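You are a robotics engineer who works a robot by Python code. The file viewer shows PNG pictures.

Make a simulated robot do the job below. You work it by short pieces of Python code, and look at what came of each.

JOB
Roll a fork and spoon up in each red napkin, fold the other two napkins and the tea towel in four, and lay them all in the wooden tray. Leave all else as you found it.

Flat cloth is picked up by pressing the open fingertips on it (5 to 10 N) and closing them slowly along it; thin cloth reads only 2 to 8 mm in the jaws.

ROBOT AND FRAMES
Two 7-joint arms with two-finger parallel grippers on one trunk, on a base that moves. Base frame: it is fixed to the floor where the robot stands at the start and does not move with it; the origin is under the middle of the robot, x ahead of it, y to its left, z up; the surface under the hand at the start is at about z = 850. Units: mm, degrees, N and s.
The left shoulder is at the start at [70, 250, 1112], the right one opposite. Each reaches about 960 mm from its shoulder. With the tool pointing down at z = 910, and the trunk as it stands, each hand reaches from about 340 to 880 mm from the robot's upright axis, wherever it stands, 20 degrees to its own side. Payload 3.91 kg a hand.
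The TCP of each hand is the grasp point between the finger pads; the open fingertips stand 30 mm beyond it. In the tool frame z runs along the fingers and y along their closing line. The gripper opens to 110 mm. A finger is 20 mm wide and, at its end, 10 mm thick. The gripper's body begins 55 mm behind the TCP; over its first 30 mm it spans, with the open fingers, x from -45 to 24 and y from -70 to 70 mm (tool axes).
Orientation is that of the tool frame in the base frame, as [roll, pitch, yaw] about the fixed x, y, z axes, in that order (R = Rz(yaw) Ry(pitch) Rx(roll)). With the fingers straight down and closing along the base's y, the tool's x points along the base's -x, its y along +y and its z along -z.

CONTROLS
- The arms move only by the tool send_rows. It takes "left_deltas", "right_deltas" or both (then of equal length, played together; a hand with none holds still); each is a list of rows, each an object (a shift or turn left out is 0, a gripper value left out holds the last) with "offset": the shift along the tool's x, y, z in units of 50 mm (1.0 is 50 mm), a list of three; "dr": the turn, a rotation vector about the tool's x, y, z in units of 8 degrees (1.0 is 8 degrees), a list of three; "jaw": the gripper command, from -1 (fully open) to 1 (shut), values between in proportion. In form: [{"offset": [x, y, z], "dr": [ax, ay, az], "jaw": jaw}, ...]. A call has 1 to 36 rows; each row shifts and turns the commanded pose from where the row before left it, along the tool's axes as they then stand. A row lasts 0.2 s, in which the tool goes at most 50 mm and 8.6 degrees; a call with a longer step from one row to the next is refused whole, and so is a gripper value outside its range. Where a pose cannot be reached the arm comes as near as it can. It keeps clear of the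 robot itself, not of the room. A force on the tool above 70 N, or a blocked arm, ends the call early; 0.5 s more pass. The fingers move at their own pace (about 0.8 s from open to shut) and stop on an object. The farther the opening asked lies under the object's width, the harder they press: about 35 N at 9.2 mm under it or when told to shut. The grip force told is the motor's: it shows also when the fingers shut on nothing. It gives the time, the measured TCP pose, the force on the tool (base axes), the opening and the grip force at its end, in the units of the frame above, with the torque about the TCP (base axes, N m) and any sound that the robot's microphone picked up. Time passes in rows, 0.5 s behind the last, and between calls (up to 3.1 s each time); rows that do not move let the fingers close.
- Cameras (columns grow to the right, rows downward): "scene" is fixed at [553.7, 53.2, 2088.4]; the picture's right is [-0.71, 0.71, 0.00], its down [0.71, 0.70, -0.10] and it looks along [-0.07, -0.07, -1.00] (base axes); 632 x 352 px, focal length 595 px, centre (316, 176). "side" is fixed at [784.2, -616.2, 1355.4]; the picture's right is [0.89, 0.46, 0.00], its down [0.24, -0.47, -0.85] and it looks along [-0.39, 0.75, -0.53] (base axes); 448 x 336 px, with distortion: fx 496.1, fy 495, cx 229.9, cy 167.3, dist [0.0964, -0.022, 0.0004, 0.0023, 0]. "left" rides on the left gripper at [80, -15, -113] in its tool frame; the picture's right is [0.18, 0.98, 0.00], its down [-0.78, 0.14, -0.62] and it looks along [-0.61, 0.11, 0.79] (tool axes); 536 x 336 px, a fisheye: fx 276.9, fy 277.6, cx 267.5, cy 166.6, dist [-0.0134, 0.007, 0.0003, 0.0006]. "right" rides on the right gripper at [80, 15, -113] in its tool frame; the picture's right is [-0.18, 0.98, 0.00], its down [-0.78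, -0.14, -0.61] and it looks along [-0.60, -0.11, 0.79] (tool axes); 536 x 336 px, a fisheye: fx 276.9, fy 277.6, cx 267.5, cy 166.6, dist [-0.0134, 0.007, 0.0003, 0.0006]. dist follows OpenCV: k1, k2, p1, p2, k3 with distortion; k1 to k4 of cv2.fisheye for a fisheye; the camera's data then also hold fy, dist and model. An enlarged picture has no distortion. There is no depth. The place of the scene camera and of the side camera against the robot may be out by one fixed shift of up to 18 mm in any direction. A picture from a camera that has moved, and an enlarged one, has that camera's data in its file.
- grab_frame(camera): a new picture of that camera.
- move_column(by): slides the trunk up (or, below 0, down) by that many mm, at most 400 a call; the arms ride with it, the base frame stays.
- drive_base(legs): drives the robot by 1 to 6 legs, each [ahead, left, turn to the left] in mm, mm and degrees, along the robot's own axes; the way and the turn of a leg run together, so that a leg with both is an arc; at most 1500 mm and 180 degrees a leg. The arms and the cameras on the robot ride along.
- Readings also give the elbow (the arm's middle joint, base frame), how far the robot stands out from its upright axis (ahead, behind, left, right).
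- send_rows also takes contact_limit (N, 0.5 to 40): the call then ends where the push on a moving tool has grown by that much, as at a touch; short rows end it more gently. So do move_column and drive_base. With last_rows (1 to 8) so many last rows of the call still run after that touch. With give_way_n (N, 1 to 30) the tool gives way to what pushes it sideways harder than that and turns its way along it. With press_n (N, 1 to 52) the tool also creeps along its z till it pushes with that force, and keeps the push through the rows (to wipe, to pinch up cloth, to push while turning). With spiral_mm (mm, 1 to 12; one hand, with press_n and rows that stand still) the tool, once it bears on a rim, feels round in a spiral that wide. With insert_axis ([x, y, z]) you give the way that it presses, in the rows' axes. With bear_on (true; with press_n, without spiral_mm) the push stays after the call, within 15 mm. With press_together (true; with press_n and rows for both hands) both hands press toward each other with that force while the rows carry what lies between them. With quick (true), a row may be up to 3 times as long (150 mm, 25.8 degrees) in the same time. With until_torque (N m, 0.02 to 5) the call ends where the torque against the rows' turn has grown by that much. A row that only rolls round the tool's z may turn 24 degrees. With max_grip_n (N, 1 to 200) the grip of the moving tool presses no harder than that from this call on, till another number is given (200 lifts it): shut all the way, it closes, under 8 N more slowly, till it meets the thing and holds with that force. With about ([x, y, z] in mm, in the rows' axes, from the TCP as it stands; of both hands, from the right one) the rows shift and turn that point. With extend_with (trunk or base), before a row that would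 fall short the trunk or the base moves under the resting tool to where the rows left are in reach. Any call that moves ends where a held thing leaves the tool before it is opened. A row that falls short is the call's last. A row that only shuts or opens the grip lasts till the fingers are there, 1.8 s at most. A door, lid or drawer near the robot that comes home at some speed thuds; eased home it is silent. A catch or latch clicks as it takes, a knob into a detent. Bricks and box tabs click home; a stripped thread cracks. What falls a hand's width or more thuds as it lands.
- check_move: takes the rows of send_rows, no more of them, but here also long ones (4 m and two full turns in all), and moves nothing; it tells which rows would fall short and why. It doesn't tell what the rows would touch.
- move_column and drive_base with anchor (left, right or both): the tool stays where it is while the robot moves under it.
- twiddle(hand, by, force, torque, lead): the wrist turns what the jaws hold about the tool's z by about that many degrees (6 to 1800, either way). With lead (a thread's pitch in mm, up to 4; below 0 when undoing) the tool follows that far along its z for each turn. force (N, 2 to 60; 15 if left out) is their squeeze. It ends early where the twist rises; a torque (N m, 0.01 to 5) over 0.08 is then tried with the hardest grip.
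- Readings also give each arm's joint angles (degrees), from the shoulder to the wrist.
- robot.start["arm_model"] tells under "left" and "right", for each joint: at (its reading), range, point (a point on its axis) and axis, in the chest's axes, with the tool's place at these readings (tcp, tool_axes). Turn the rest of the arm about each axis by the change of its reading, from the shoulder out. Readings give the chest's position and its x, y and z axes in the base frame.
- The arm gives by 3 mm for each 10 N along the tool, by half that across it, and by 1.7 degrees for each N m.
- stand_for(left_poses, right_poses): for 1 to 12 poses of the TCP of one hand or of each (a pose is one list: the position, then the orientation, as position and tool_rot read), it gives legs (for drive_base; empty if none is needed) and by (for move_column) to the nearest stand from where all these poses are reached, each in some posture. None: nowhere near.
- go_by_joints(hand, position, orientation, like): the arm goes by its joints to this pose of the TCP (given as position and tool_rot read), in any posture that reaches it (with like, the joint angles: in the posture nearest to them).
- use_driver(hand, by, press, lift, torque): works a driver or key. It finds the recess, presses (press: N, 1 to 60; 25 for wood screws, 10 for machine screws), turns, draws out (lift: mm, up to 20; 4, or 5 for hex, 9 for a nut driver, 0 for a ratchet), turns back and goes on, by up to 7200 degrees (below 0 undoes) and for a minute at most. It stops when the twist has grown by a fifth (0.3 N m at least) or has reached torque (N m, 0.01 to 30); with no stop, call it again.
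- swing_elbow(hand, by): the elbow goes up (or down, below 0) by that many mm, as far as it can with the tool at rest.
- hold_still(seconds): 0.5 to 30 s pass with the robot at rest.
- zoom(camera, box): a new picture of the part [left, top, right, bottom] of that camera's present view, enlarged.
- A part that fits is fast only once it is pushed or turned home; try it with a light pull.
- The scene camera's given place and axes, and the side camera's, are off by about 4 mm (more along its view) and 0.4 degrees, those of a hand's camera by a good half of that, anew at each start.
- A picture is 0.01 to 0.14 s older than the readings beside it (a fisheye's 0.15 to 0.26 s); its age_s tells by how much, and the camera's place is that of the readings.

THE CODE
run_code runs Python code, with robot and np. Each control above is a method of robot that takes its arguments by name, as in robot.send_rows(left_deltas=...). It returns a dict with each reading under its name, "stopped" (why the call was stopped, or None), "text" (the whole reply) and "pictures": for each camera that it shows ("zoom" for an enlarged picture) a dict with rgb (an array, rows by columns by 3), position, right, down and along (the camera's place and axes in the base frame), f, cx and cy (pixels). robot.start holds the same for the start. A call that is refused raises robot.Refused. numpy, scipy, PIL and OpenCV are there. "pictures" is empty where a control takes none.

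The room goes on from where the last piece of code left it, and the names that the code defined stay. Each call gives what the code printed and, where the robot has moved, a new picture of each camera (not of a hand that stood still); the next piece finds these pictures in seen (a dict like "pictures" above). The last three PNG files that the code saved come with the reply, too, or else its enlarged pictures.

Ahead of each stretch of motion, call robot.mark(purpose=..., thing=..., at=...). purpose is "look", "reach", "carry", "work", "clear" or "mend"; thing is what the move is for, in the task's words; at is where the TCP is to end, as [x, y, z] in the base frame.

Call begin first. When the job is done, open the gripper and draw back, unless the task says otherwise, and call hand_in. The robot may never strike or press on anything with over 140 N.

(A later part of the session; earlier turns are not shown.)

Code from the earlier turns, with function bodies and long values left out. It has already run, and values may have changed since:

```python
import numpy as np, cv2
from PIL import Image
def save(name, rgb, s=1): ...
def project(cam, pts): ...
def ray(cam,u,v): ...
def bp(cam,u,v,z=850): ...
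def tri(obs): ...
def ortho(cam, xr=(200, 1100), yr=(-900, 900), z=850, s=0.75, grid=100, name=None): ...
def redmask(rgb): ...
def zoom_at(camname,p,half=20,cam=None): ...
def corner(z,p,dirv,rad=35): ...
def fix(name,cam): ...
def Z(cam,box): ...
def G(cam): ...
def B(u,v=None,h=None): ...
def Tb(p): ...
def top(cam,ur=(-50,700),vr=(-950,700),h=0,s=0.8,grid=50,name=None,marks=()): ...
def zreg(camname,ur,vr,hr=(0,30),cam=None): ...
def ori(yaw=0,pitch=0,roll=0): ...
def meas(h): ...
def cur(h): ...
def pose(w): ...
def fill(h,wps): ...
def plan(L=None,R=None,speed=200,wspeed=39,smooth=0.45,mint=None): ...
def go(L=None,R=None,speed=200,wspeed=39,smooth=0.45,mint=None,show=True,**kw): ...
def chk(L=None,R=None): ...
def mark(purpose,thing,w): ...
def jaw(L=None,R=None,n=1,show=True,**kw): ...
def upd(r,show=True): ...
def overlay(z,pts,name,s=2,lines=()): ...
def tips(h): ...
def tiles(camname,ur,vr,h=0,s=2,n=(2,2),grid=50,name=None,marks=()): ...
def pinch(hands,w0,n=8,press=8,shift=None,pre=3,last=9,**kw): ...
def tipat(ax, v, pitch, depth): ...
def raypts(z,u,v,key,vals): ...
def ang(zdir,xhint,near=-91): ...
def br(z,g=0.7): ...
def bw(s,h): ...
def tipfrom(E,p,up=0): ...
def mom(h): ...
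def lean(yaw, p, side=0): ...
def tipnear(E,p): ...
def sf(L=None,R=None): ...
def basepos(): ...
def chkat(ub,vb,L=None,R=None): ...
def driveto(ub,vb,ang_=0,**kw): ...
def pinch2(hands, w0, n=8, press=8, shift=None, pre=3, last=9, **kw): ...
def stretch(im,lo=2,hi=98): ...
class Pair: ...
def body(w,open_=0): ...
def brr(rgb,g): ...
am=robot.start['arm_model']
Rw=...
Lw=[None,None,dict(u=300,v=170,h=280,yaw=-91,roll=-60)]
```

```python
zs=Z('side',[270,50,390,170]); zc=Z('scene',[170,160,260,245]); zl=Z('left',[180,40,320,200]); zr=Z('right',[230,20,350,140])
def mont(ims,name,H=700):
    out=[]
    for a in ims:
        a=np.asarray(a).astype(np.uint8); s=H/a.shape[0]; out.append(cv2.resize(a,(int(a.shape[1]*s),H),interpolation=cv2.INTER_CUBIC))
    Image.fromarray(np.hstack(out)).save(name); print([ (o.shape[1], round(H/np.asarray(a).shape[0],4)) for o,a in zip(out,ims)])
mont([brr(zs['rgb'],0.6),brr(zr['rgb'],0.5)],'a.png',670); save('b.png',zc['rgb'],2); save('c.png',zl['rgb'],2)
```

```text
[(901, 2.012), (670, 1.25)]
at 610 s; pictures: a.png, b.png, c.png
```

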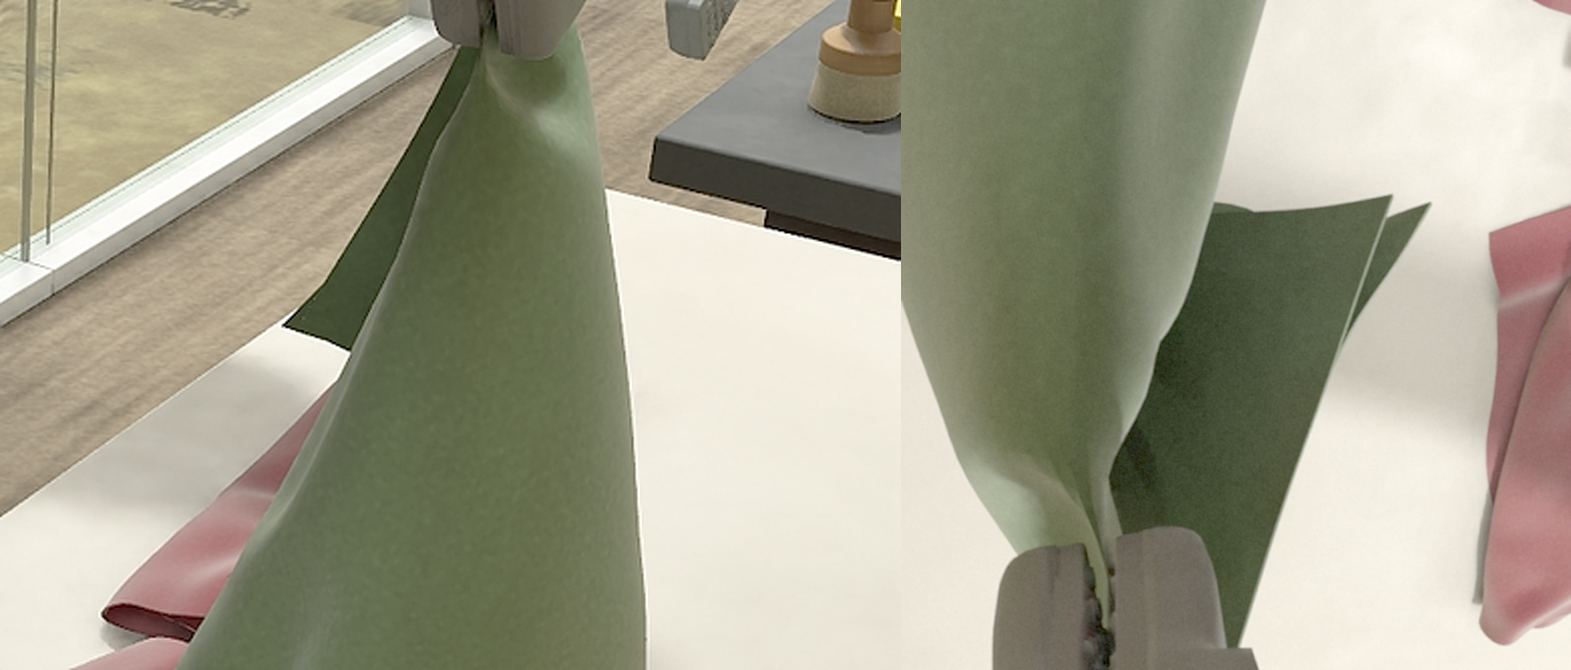

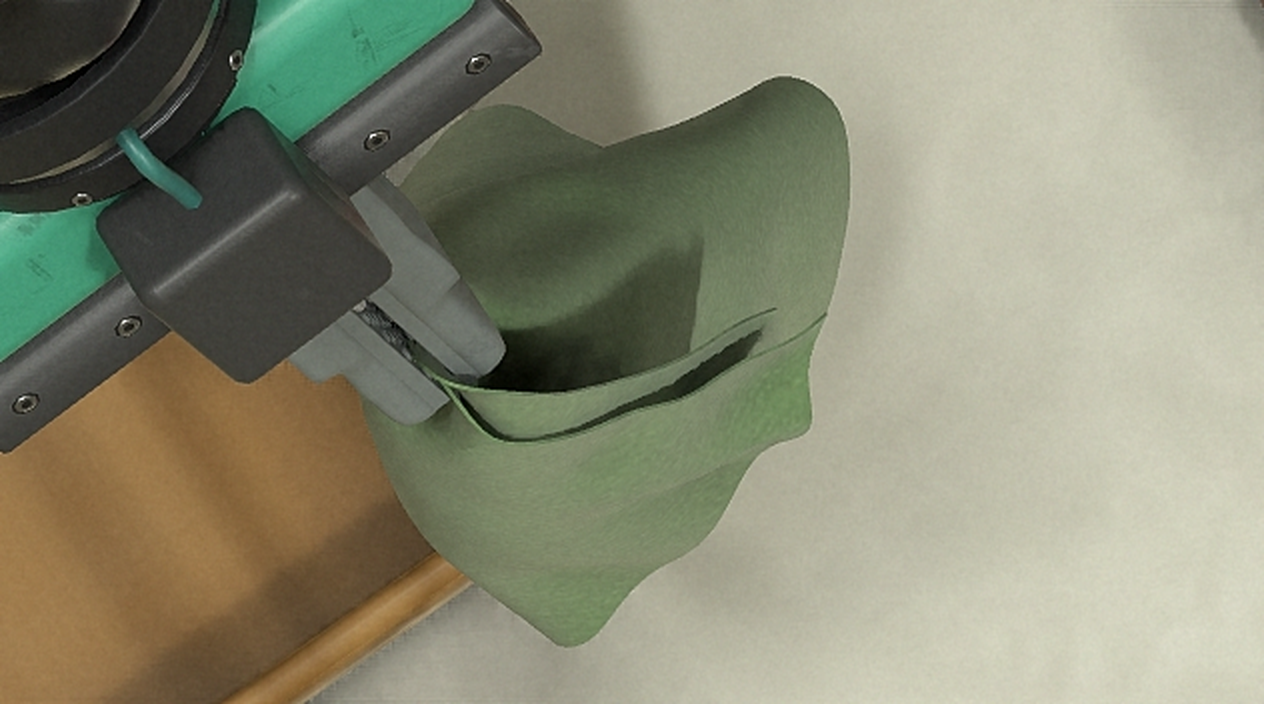

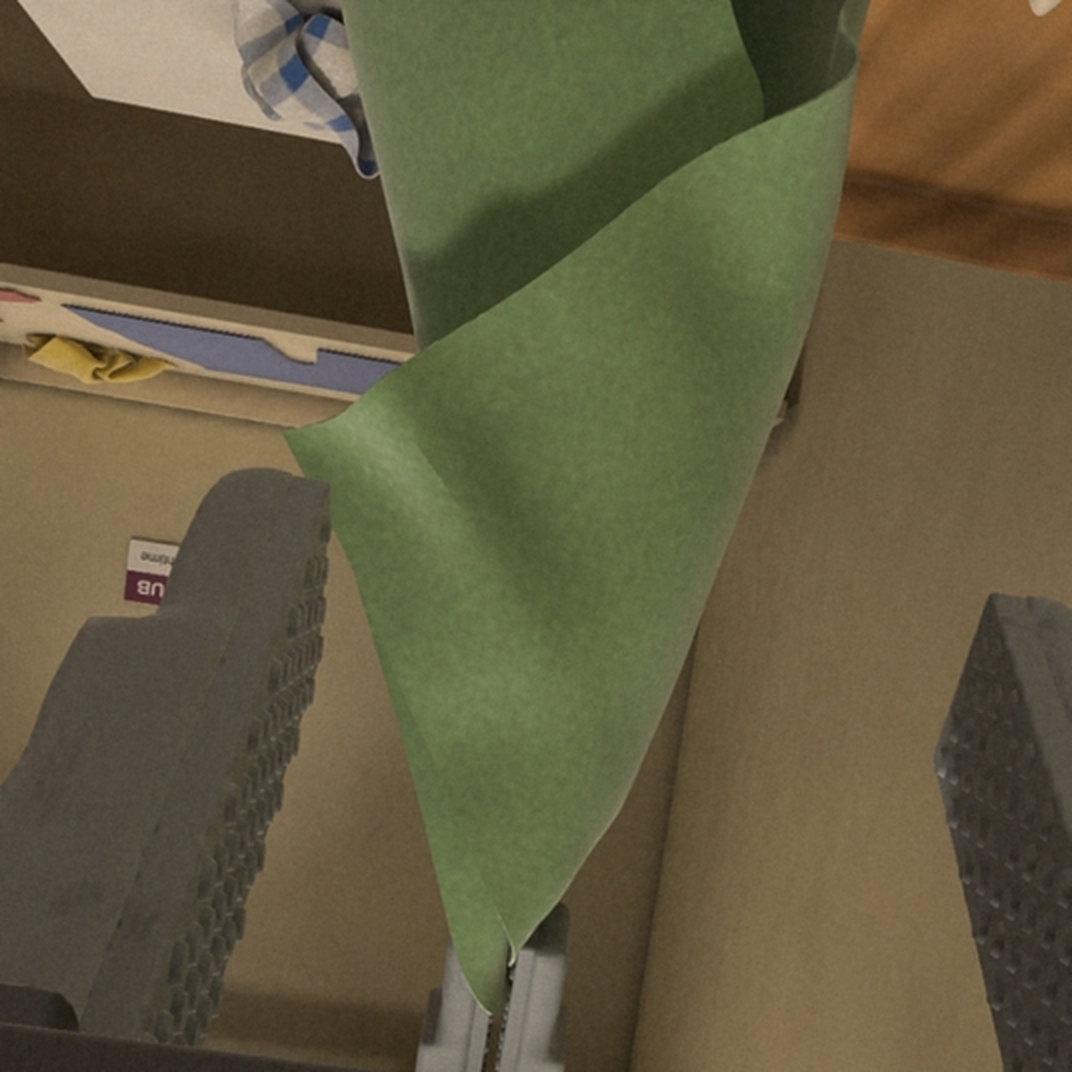

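```python
p,e=tri([(zr,(1392-901)/1.25,195/1.25),(zc,775/2,309/2),(zs,282/2.012,326/2.012)]); print('inner',Tb(p).round(1),np.round(e,1)); Ai=Tb(p)
p,e=tri([(zr,(1431-901)/1.25,203/1.25),(zc,826/2,314/2),(zl,284/2,430/2)]); print('outer',Tb(p).round(1),np.round(e,1)); Ao=Tb(p)
p,e=tri([(zr,(1431-901)/1.25,203/1.25),(zl,284/2,430/2)]); print('outer(hand cams)',Tb(p).round(1),np.round(e,1))
p,e=tri([(zc,826/2,314/2),(zl,284/2,430/2)]); print('outer(l+scene)',Tb(p).round(1),np.round(e,1))
g=cur('right')[:3]; print(np.linalg.norm(Ai-g),np.linalg.norm(Ao-g))
# outer layer's side edge and top edge
print('top edge',[raypts(zc,x/2,y/2,'h',[hh])[0].round(0) for x,y,hh in[(750,358,250),(650,407,280),(530,440,315),(450,385,345)]])
for (x,y) in [(345,412),(415,357),(560,262),(700,157),(856,68)]:
    print((x,y),raypts(zl,x/2,y/2,'v',[-40,-30,-20,-10,0]).round(0).tolist())
for (x,y) in [(810,425),(745,470),(700,545),(630,590),(570,647)]:
    print((x,y),raypts(zc,x/2,y/2,'h',[220,200,180]).round(0).tolist())
```

```text
inner [246.2 -38.6 246.1] [1.7 0.5 1.9]
outer [239.7 -32.4 244.6] [1.6 1.4 1.2]
outer(hand cams) [240.3 -34.5 245.3] [0.8 0.8]
outer(l+scene) [239.3 -31.3 245.8] [0.7 0.7]
105.3820369436806 111.39915244564072
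top edge [array([256., -33., 250.]), array([274., -33., 280.]), array([292., -37., 315.]), array([294., -49., 345.])]
(345, 412) [[250.0, -40.0, 240.0], [251.0, -30.0, 241.0], [252.0, -20.0, 242.0], [253.0, -10.0, 243.0], [254.0, 0.0, 244.0]]
(415, 357) [[261.0, -40.0, 228.0], [262.0, -30.0, 229.0], [263.0, -20.0, 230.0], [264.0, -10.0, 232.0], [264.0, 0.0, 233.0]]
(560, 262) [[286.0, -40.0, 205.0], [286.0, -30.0, 207.0], [286.0, -20.0, 209.0], [286.0, -10.0, 211.0], [286.0, 0.0, 213.0]]
(700, 157) [[309.0, -40.0, 182.0], [308.0, -30.0, 185.0], [308.0, -20.0, 187.0], [307.0, -10.0, 190.0], [306.0, 0.0, 193.0]]
(856, 68) [[336.0, -40.0, 161.0], [334.0, -30.0, 164.0], [333.0, -20.0, 167.0], [331.0, -10.0, 171.0], [330.0, 0.0, 174.0]]
(810, 425) [[257.0, -18.0, 220.0], [258.0, -20.0, 200.0], [260.0, -22.0, 180.0]]
(745, 470) [[273.0, -18.0, 220.0], [275.0, -21.0, 200.0], [277.0, -23.0, 180.0]]
(700, 545) [[289.0, -11.0, 220.0], [292.0, -14.0, 200.0], [294.0, -16.0, 180.0]]
(630, 590) [[306.0, -13.0, 220.0], [309.0, -15.0, 200.0], [312.0, -17.0, 180.0]]
(570, 647) [[323.0, -11.0, 220.0], [326.0, -13.0, 200.0], [329.0, -15.0, 180.0]]
at 610 s; pictures: none, as the robot has not moved
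```

```python
Lw=[dict(u=235,v=55,h=272,**lean(-45,-60),w=45),dict(u=212,v=-22,h=268,**lean(-8,-62),w=38),dict(u=228,v=-32,h=261,**lean(-4,-62),w=36)]
print(Lw)
r=chk(L=Lw+[dict(u=264,v=-33,h=243)])
```

```text
[{'u': 235, 'v': 55, 'h': 272, 'yaw': np.float64(-26.565051177077997), 'pitch': np.float64(-50.76847951640774), 'roll': np.float64(-37.761243907035045), 'w': 45}, {'u': 212, 'v': -22, 'h': 268, 'yaw': np.float64(-3.7748997764905585), 'pitch': np.float64(-61.76709916954169), 'roll': np.float64(-7.058492360457794), 'w': 38}, {'u': 228, 'v': -32, 'h': 261, 'yaw': np.float64(-1.8802678004520579), 'pitch': np.float64(-61.94203570474201), 'roll': np.float64(-3.5311571230768983), 'w': 36}]
every row is in reach
at 610 s; pictures: scene, side
```

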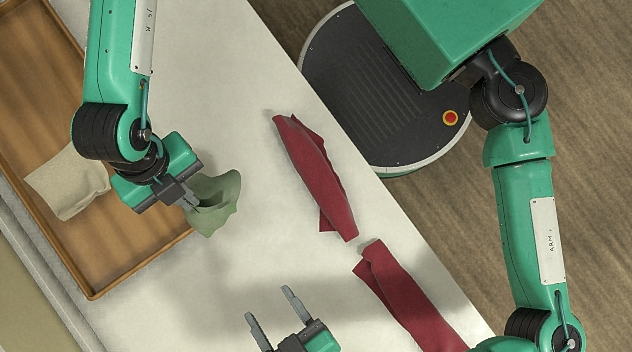

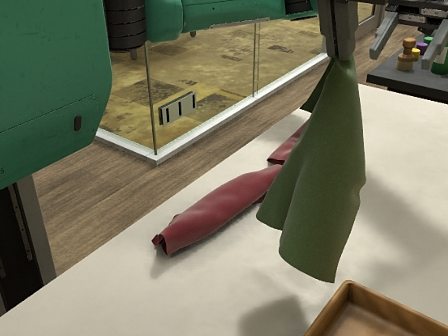

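```python
mark('reach','green napkin (both upper corners)',(264,-33,243,-2,-62,-3.5))
r=go(L=Lw,speed=150)
zs=Z('side',[250,40,370,160]); zl=Z('left',[190,40,330,180]); zr=Z('right',[250,10,390,150])
mont([brr(zs['rgb'],0.6),brr(zr['rgb'],0.6)],'a.png',670); save('c.png',zl['rgb'],1.5)
```

```text
rows 19
t 613.7 stopped: None
  left tip [229.2 -33.  262.5  -1.6 -61.6  -3.5] w 36.7 grip 0.0 F [-0.8, -1.0, 2.2] j [106  41 -83 140  49 -96  91]
  right tip [ 299.   -59.9  334.8 -268.9    0.    25.1] w 2.2 grip 20.7 F [-1.4, -0.4, 1.2] j [ 140    5 -127   74  -16   66  132]
[(901, 2.012), (670, 1.25)]
at 614 s; pictures: scene, left, side, a.png, c.png
```

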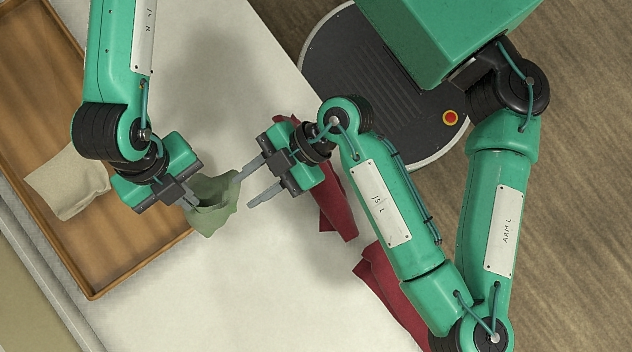

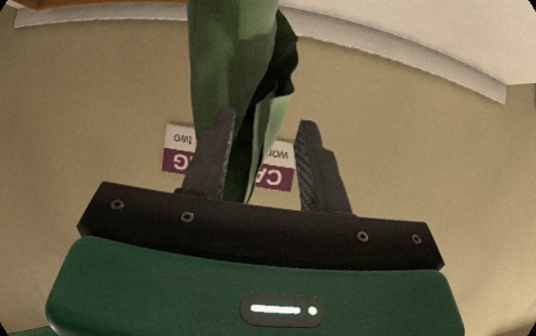

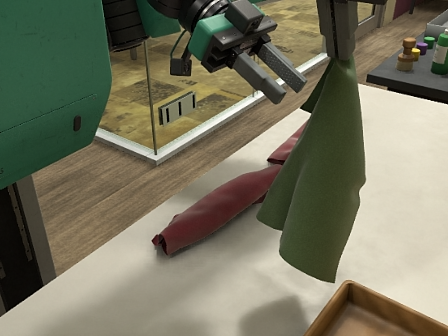

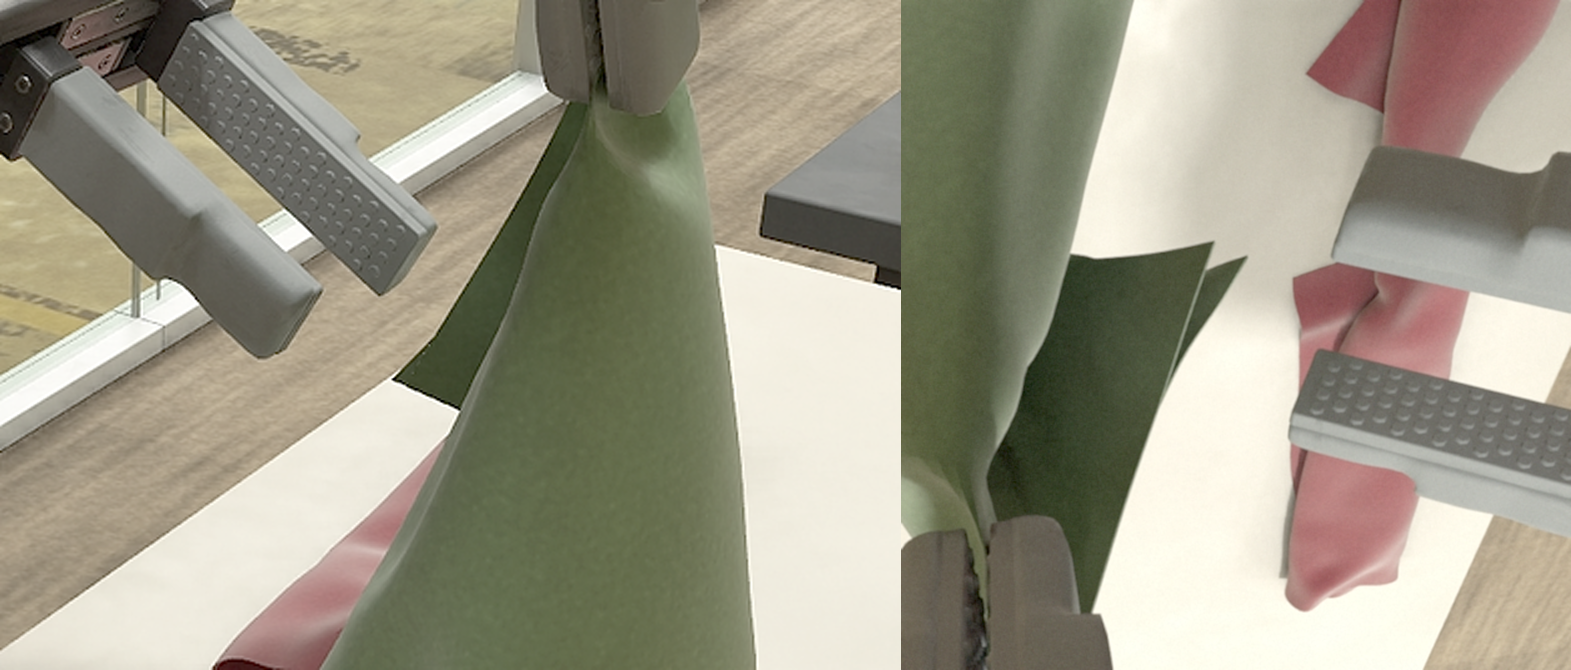

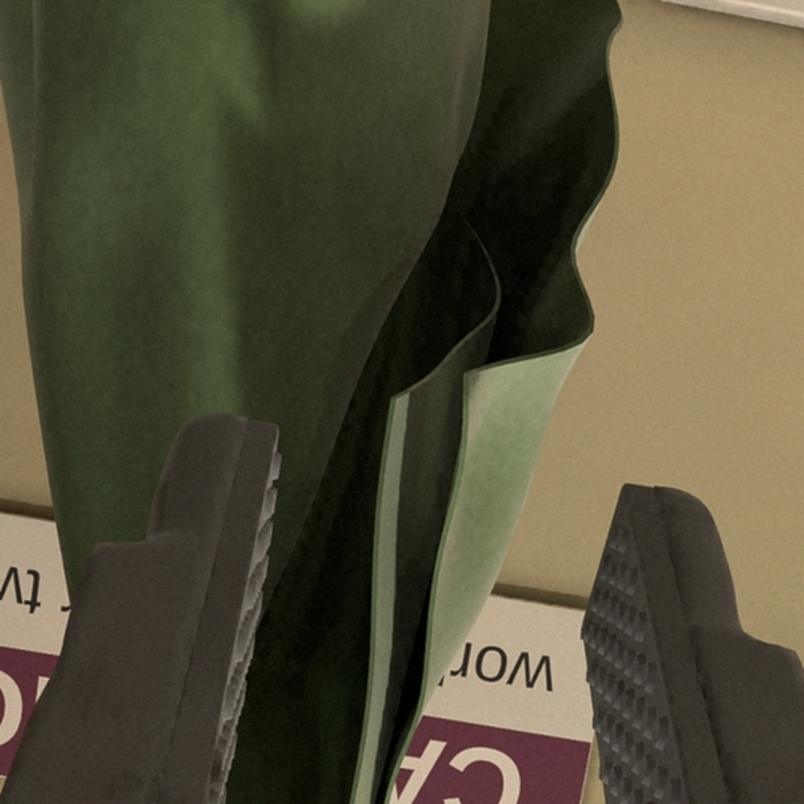

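```python
for nm,(a,b) in dict(up=((432,224),(1291,422)),lo=((380,292),(1318,350)),inner=((393,380),(1214,241))).items():
    p,e=tri([(zs,a[0]/2.012,a[1]/2.012),(zr,(b[0]-901)/1.25,b[1]/1.25)]); print(nm,Tb(p).round(1),np.round(e,1))
print(np.array(tips('left')).round(1))
p,e=tri([(zl,393/1.5,398/1.5),(zr,(1214-901)/1.25,241/1.25),(zs,393/2.012,380/2.012)]); print('inner',Tb(p).round(1),np.round(e,1))
p,e=tri([(zl,466/1.5,373/1.5),(zr,(1247-901)/1.25,256/1.25)]); print('outer',Tb(p).round(1),np.round(e,1))
print(raypts(zl,393/1.5,398/1.5,'u',[246]),raypts(zl,466/1.5,373/1.5,'u',[240]),raypts(zl,593/1.5,325/1.5,'u',[257]))
```

```text
up [234.1  -7.8 269.4] [1. 1.]
lo [224.6 -10.7 252. ] [0.4 0.4]
inner [247.6 -43.  249.2] [1. 1.]
[[232.  -61.5 271.4]
 [232.7 -51.6 271.4]
 [235.1 -14.9 271.2]
 [235.8  -5.  271.2]
 [222.5 -61.  253.8]
 [223.2 -51.  253.7]
 [225.7 -14.4 253.6]
 [226.3  -4.4 253.6]]
inner [247.3 -42.  248.9] [0.8 0.9 1.3]
outer [240.4 -33.4 245.3] [0.4 0.4]
[[246.  -41.4 249.5]] [[240.  -33.2 245.6]] [[257.  -17.6 235.6]]
at 614 s; pictures: none, as the robot has not moved
```

```python
r=go(L=[dict(u=264.5,v=-33,h=245)],speed=90,smooth=0.2,show=False)
r=jaw(L=0,n=3,max_grip_n=25)
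zs=Z('side',[250,40,370,160]); zl=Z('left',[190,40,330,180]); zr=Z('right',[250,10,390,150]); zc=Z('scene',[180,160,280,245])
mont([brr(zs['rgb'],0.6),brr(zr['rgb'],0.6)],'a.png',670); save('c.png',brr(zl['rgb'],0.7),1.5); save('b.png',zc['rgb'],1.5)
```

```text
t 616.9 stopped: None
  left tip [265.  -32.8 244.9  -1.5 -61.7  -3.7] w 2.2 grip 27.4 F [-1.0, -1.4, 2.2] j [104  42 -86 136  44 -91  89]
  right tip [ 299.1  -59.9  334.7 -268.9    0.    25.1] w 2.2 grip 21.0 F [-1.1, -0.4, 1.0] j [ 140    5 -127   74  -16   66  132]
[(901, 2.012), (670, 1.25)]
at 617 s; pictures: scene, left, side, a.png, c.png, b.png
```

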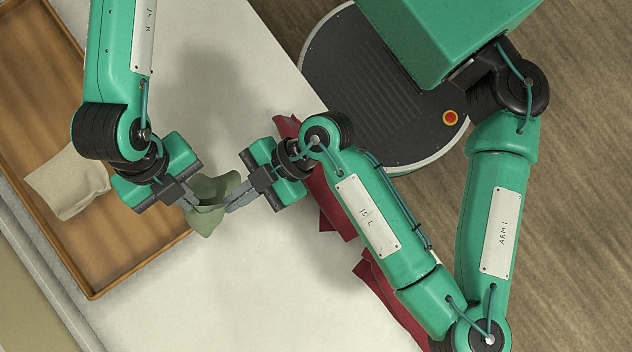

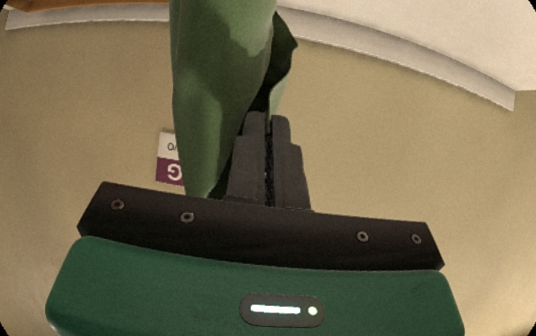

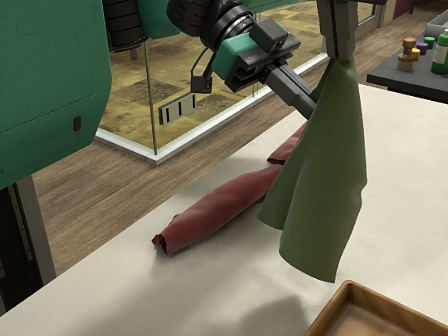

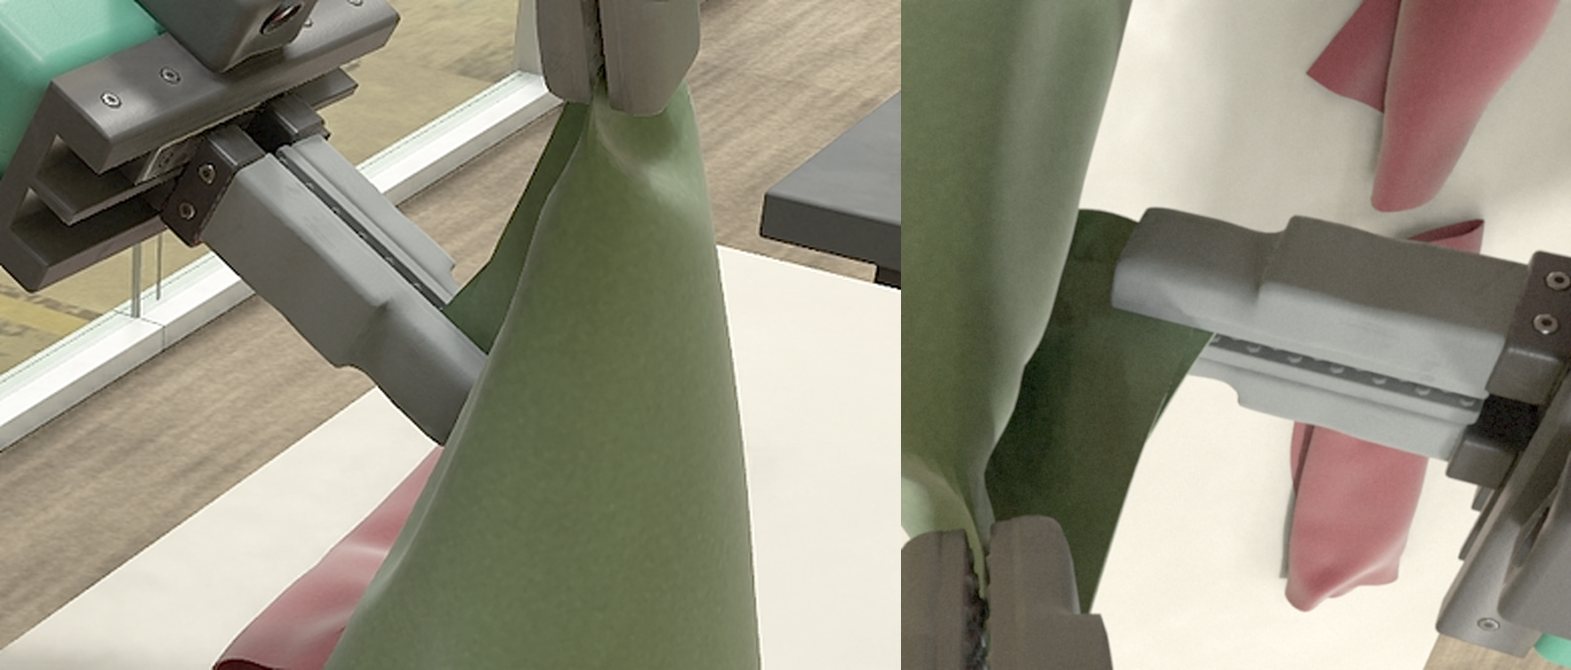

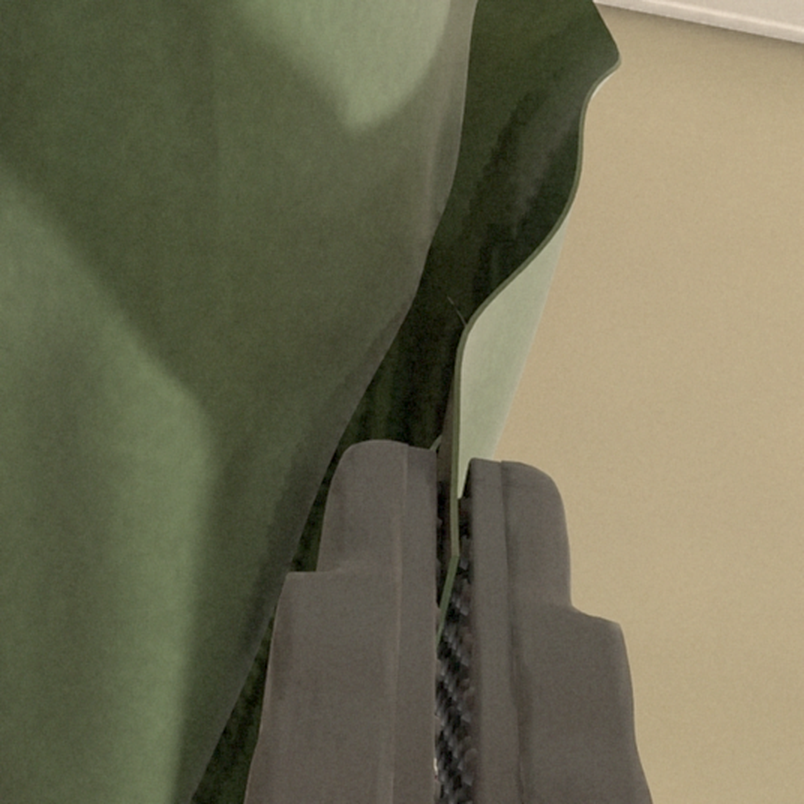

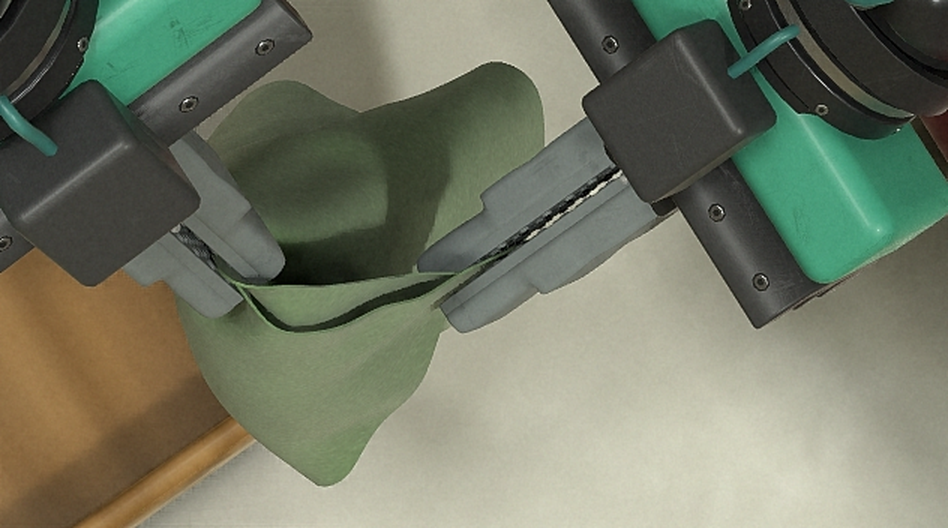

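```python
Rw=[dict(u=299,v=-85,h=332),dict(u=299,v=-135,h=330),dict(u=299,v=-207,h=330,yaw=-270,roll=25)]
off=[(-40,60,-68),(-27,90,-38),(0,110,0)]; ors=[lean(-35,-54),lean(-65,-40),dict(yaw=-90,pitch=0,roll=-25)]
Lw=[dict(u=w['u']+o[0],v=w['v']+o[1],h=w['h']+o[2],**q) for w,o,q in zip(Rw,off,ors)]
r=chk(L=Lw,R=Rw)
if 'every row' in r['text']:
    mark('work','green napkin (first fold)',(299,-97,330,-90,0,-25))
    r=go(L=Lw,R=Rw,speed=120)
    zs=Z('side',[130,30,400,330]); zl=G('left'); zr=G('right'); zc=zreg('scene',(220,380),(-250,-50),(50,330))
    save('a.png',brr(zs['rgb'],0.7),2); save('b.png',zc['rgb'],1.5)
```

```text
every row is in reach
rows 18
t 620.9 stopped: None
  left tip [ 298.9 -100.3  329.1  -89.9    0.1  -24.9] w 2.2 grip 21.1 F [-1.5, -3.7, -0.9] j [109  29 -76  85 117 -91 -27]
  right tip [ 299.5 -207.1  331.3 -270.    -0.1   25.3] w 2.2 grip 20.6 F [-0.3, 4.3, 2.6] j [ 140   24 -125   85  -27   70  131]
at 621 s; pictures: scene, right, left, side, a.png, b.png
```

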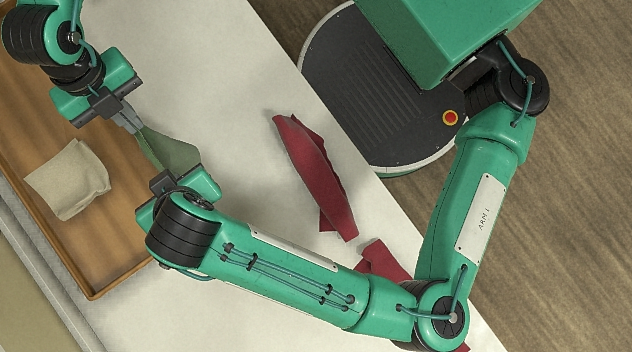

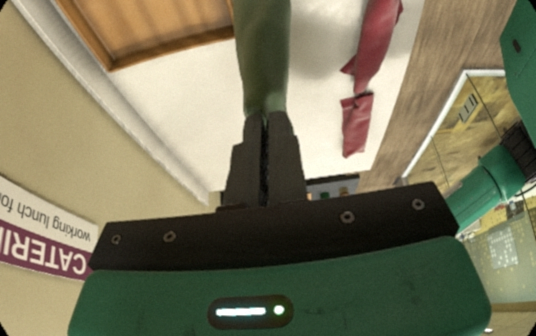

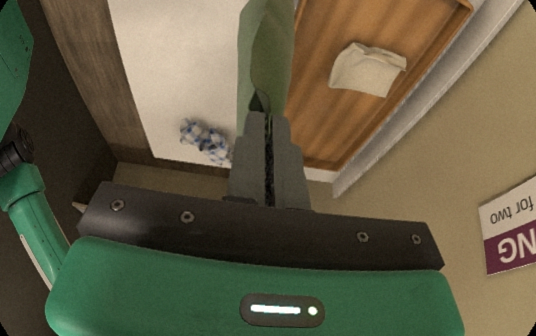

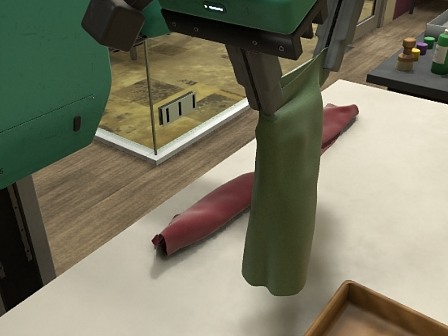

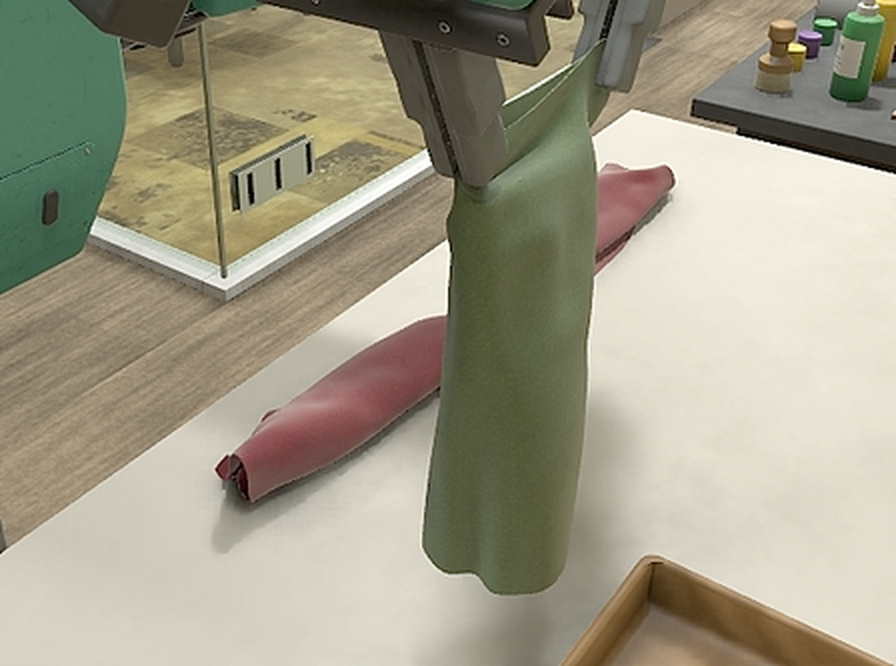

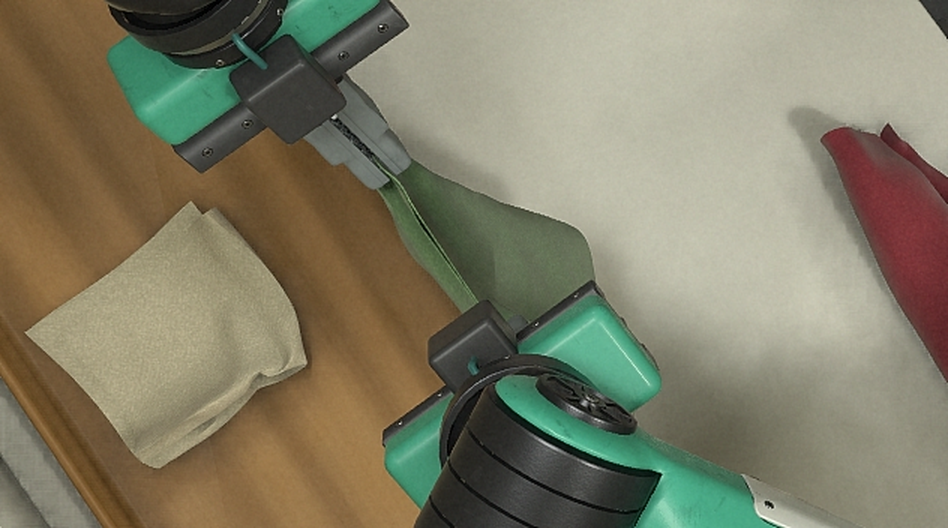

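```python
zl=Z('left',[200,0,330,130]); zr=Z('right',[200,0,330,130]); zs=Z('side',[220,190,330,310])
mont([brr(zl['rgb'],0.7),brr(zr['rgb'],0.6)],'a.png',800); save('b.png',brr(zs['rgb'],0.6),2)
```

```text
[(800, 1.4925), (800, 1.4925)]
at 621 s; pictures: a.png, b.png
```

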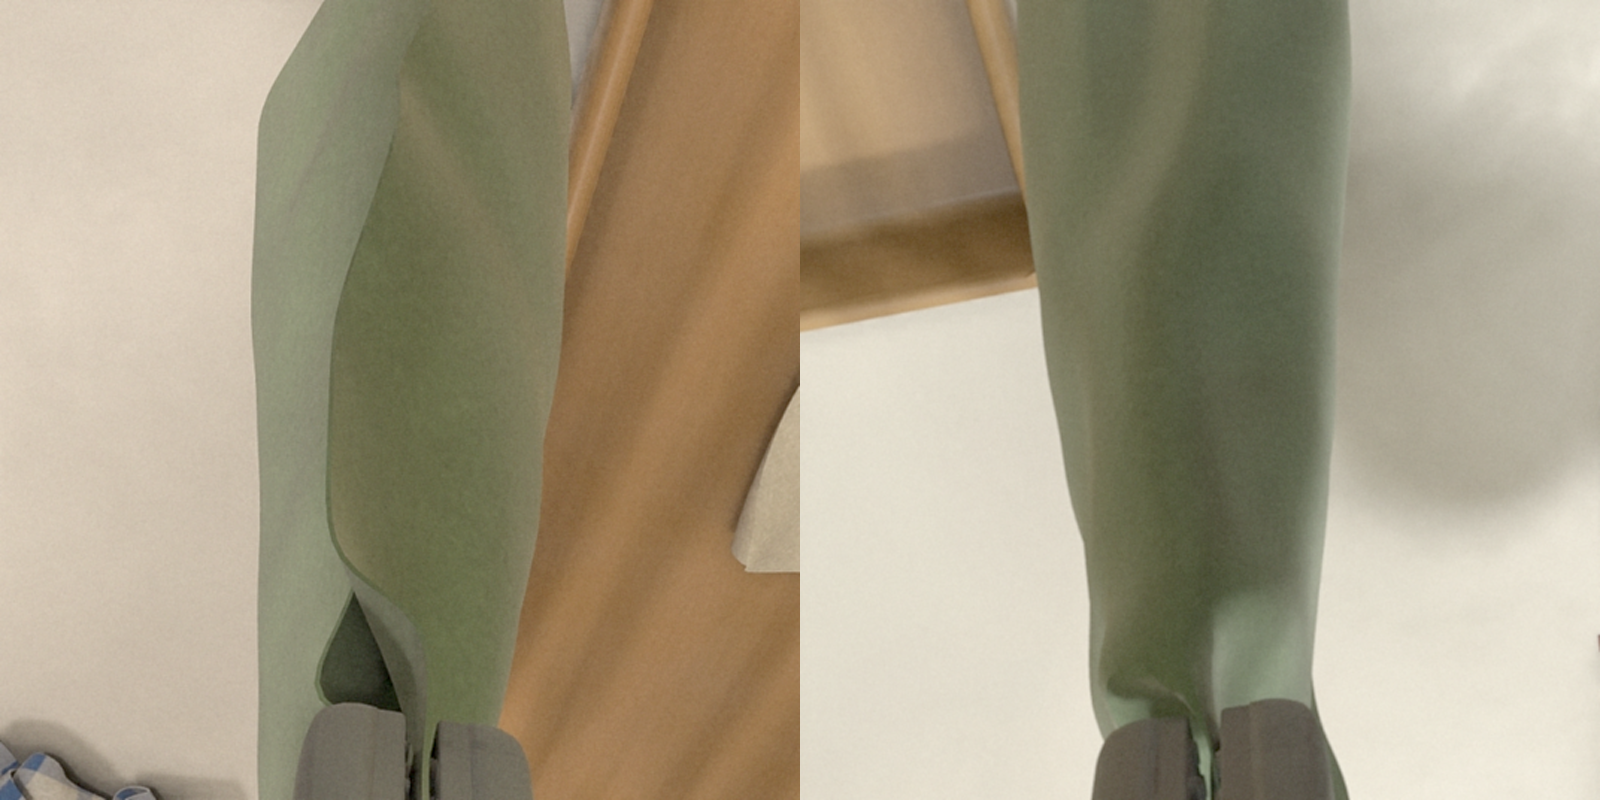

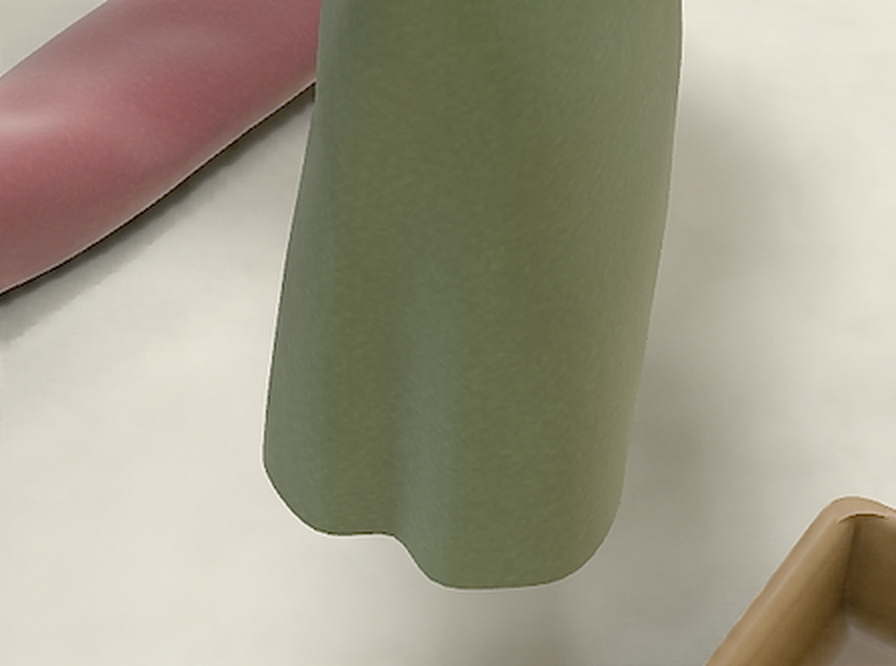

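```python
mark('work','green napkin (let the edges hang straight)',(299,-100,330,-90,0,8))
r=go(L=[dict(u=299,v=-100.5,h=330,roll=8)],R=[dict(u=299,v=-204,h=328,roll=48)],speed=120)
zs=Z('side',[130,30,400,330]); zl=Z('left',[180,0,350,150]); zr=Z('right',[180,0,350,150]); zc=zreg('scene',(220,380),(-250,-50),(50,330))
mont([brr(zl['rgb'],0.7),brr(zr['rgb'],0.6)],'c.png',700); save('a.png',brr(zs['rgb'],0.7),2); save('b.png',zc['rgb'],1.5)
```

```text
rows 7
t 623.9 stopped: None
  left tip [298.3 -97.3 329.8 -89.7   0.1   7.9] w 2.2 grip 21.4 F [-0.8, -0.7, -0.3] j [ 124   15  -98   75  117 -107  -30]
  right tip [ 298.3 -203.5  327.  -270.1    0.1   47.4] w 2.2 grip 21.0 F [-0.9, -0.2, 2.5] j [ 132   36 -119   92  -20   57  124]
[(700, 1.306), (700, 1.306)]
at 624 s; pictures: scene, right, left, side, c.png, a.png, b.png
```

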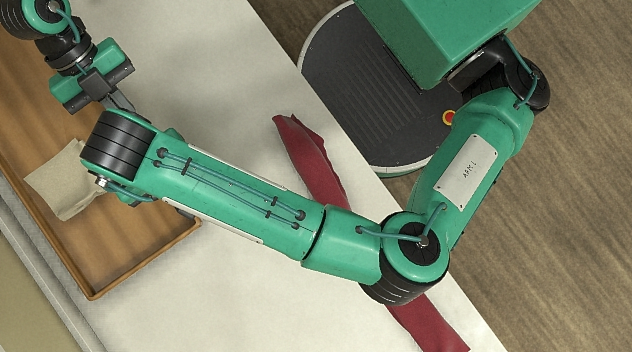

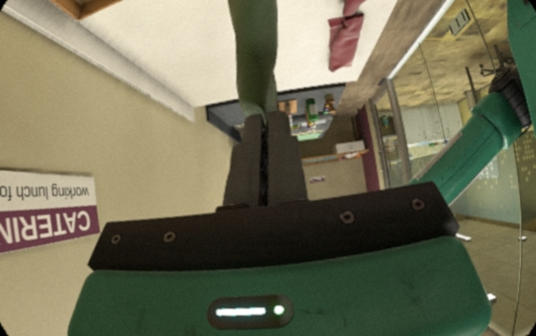

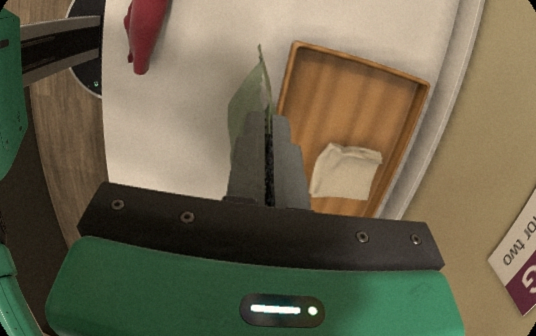

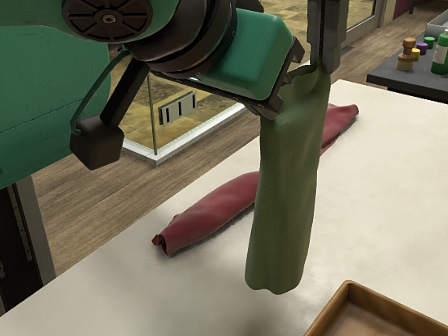

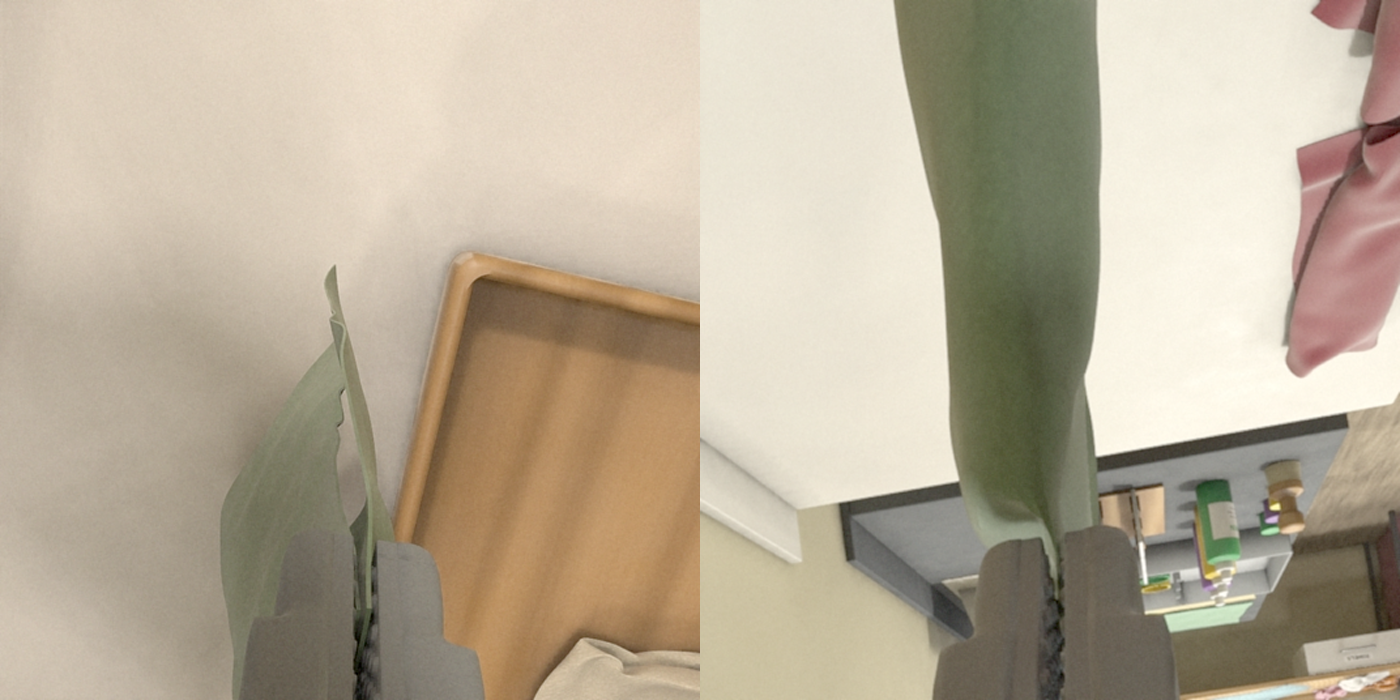

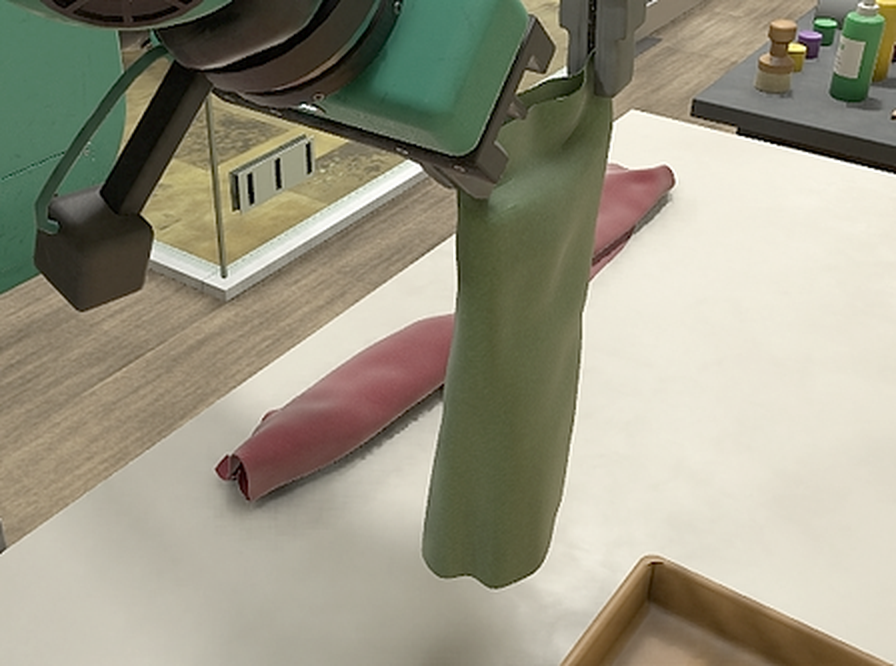

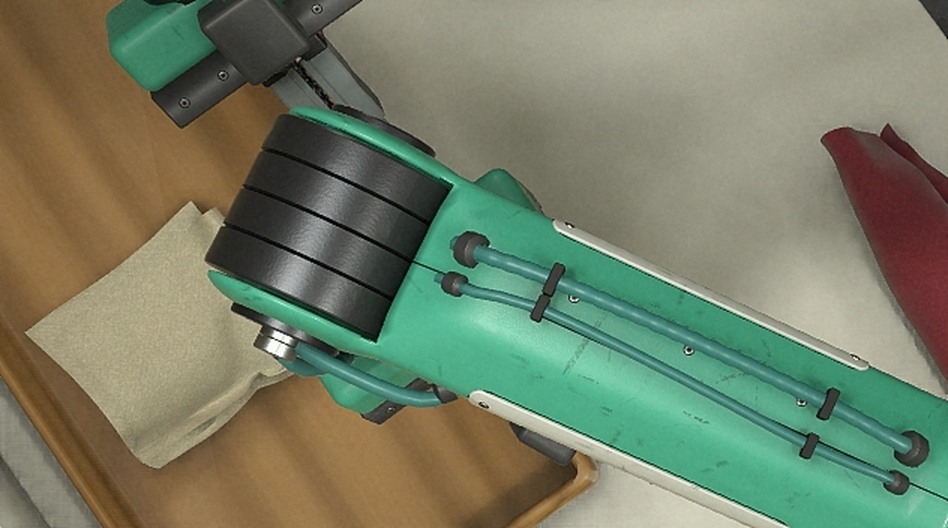

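```python
for nm,(x,y) in dict(far=(334,265),near=(335,345),nearbulge=(222,500)).items():
    print(nm,raypts(zl,x/1.306,y/1.306,'h',[50,65,80]).round(0).tolist())
for (x,y) in [(423,555),(450,578),(500,588),(545,565)]:
    print((x,y),raypts(zs,x/2,y/2,'h',[50,65,80]).round(0).tolist())
# clearance of hands in the tray for candidate final poses
def campts(w,side):
    p,R=pose(np.array(w[:6],float)); y=-15 if side=='left' else 15
    return np.array([Tb(p+R@np.array([80+dx,y+dy,-113+dz])) for dx in(-5,25) for dy in(-16,16) for dz in(-25,8)])
for w,s in [((455,-95,25,-90,-30,0),'left'),((455,-95,25,-90,-30,8),'left'),((455,-205,25,-270,-30,35),'right'),((455,-205,25,-270,-30,45),'right')]:
    b=body(w); c=campts(w,s); print(w,'body low',b[b[:,2].argmin()].round(0),'cam low',c[c[:,2].argmin()].round(0))
```

```text
far [[289.0, -73.0, 50.0], [289.0, -72.0, 65.0], [289.0, -71.0, 80.0]]
near [[295.0, -103.0, 50.0], [294.0, -101.0, 65.0], [294.0, -99.0, 80.0]]
nearbulge [[255.0, -179.0, 50.0], [256.0, -174.0, 65.0], [257.0, -169.0, 80.0]]
(423, 555) [[244.0, -150.0, 50.0], [252.0, -162.0, 65.0], [260.0, -175.0, 80.0]]
(450, 578) [[266.0, -156.0, 50.0], [273.0, -168.0, 65.0], [281.0, -181.0, 80.0]]
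(500, 588) [[292.0, -146.0, 50.0], [299.0, -159.0, 65.0], [306.0, -171.0, 80.0]]
(545, 565) [[304.0, -116.0, 50.0], [310.0, -130.0, 65.0], [317.0, -144.0, 80.0]]
(455, -95, 25, -90, -30, 0) body low [ 352. -140.   64.] cam low [361. -20. 126.]
(455, -95, 25, -90, -30, 8) body low [ 355. -151.   57.] cam low [356. -40. 134.]
(455, -205, 25, -270, -30, 35) body low [ 366. -273.   38.] cam low [ 403. -368.   53.]
(455, -205, 25, -270, -30, 45) body low [ 373. -282.   27.] cam low [ 418. -375.   28.]
at 624 s; pictures: none, as the robot has not moved
```

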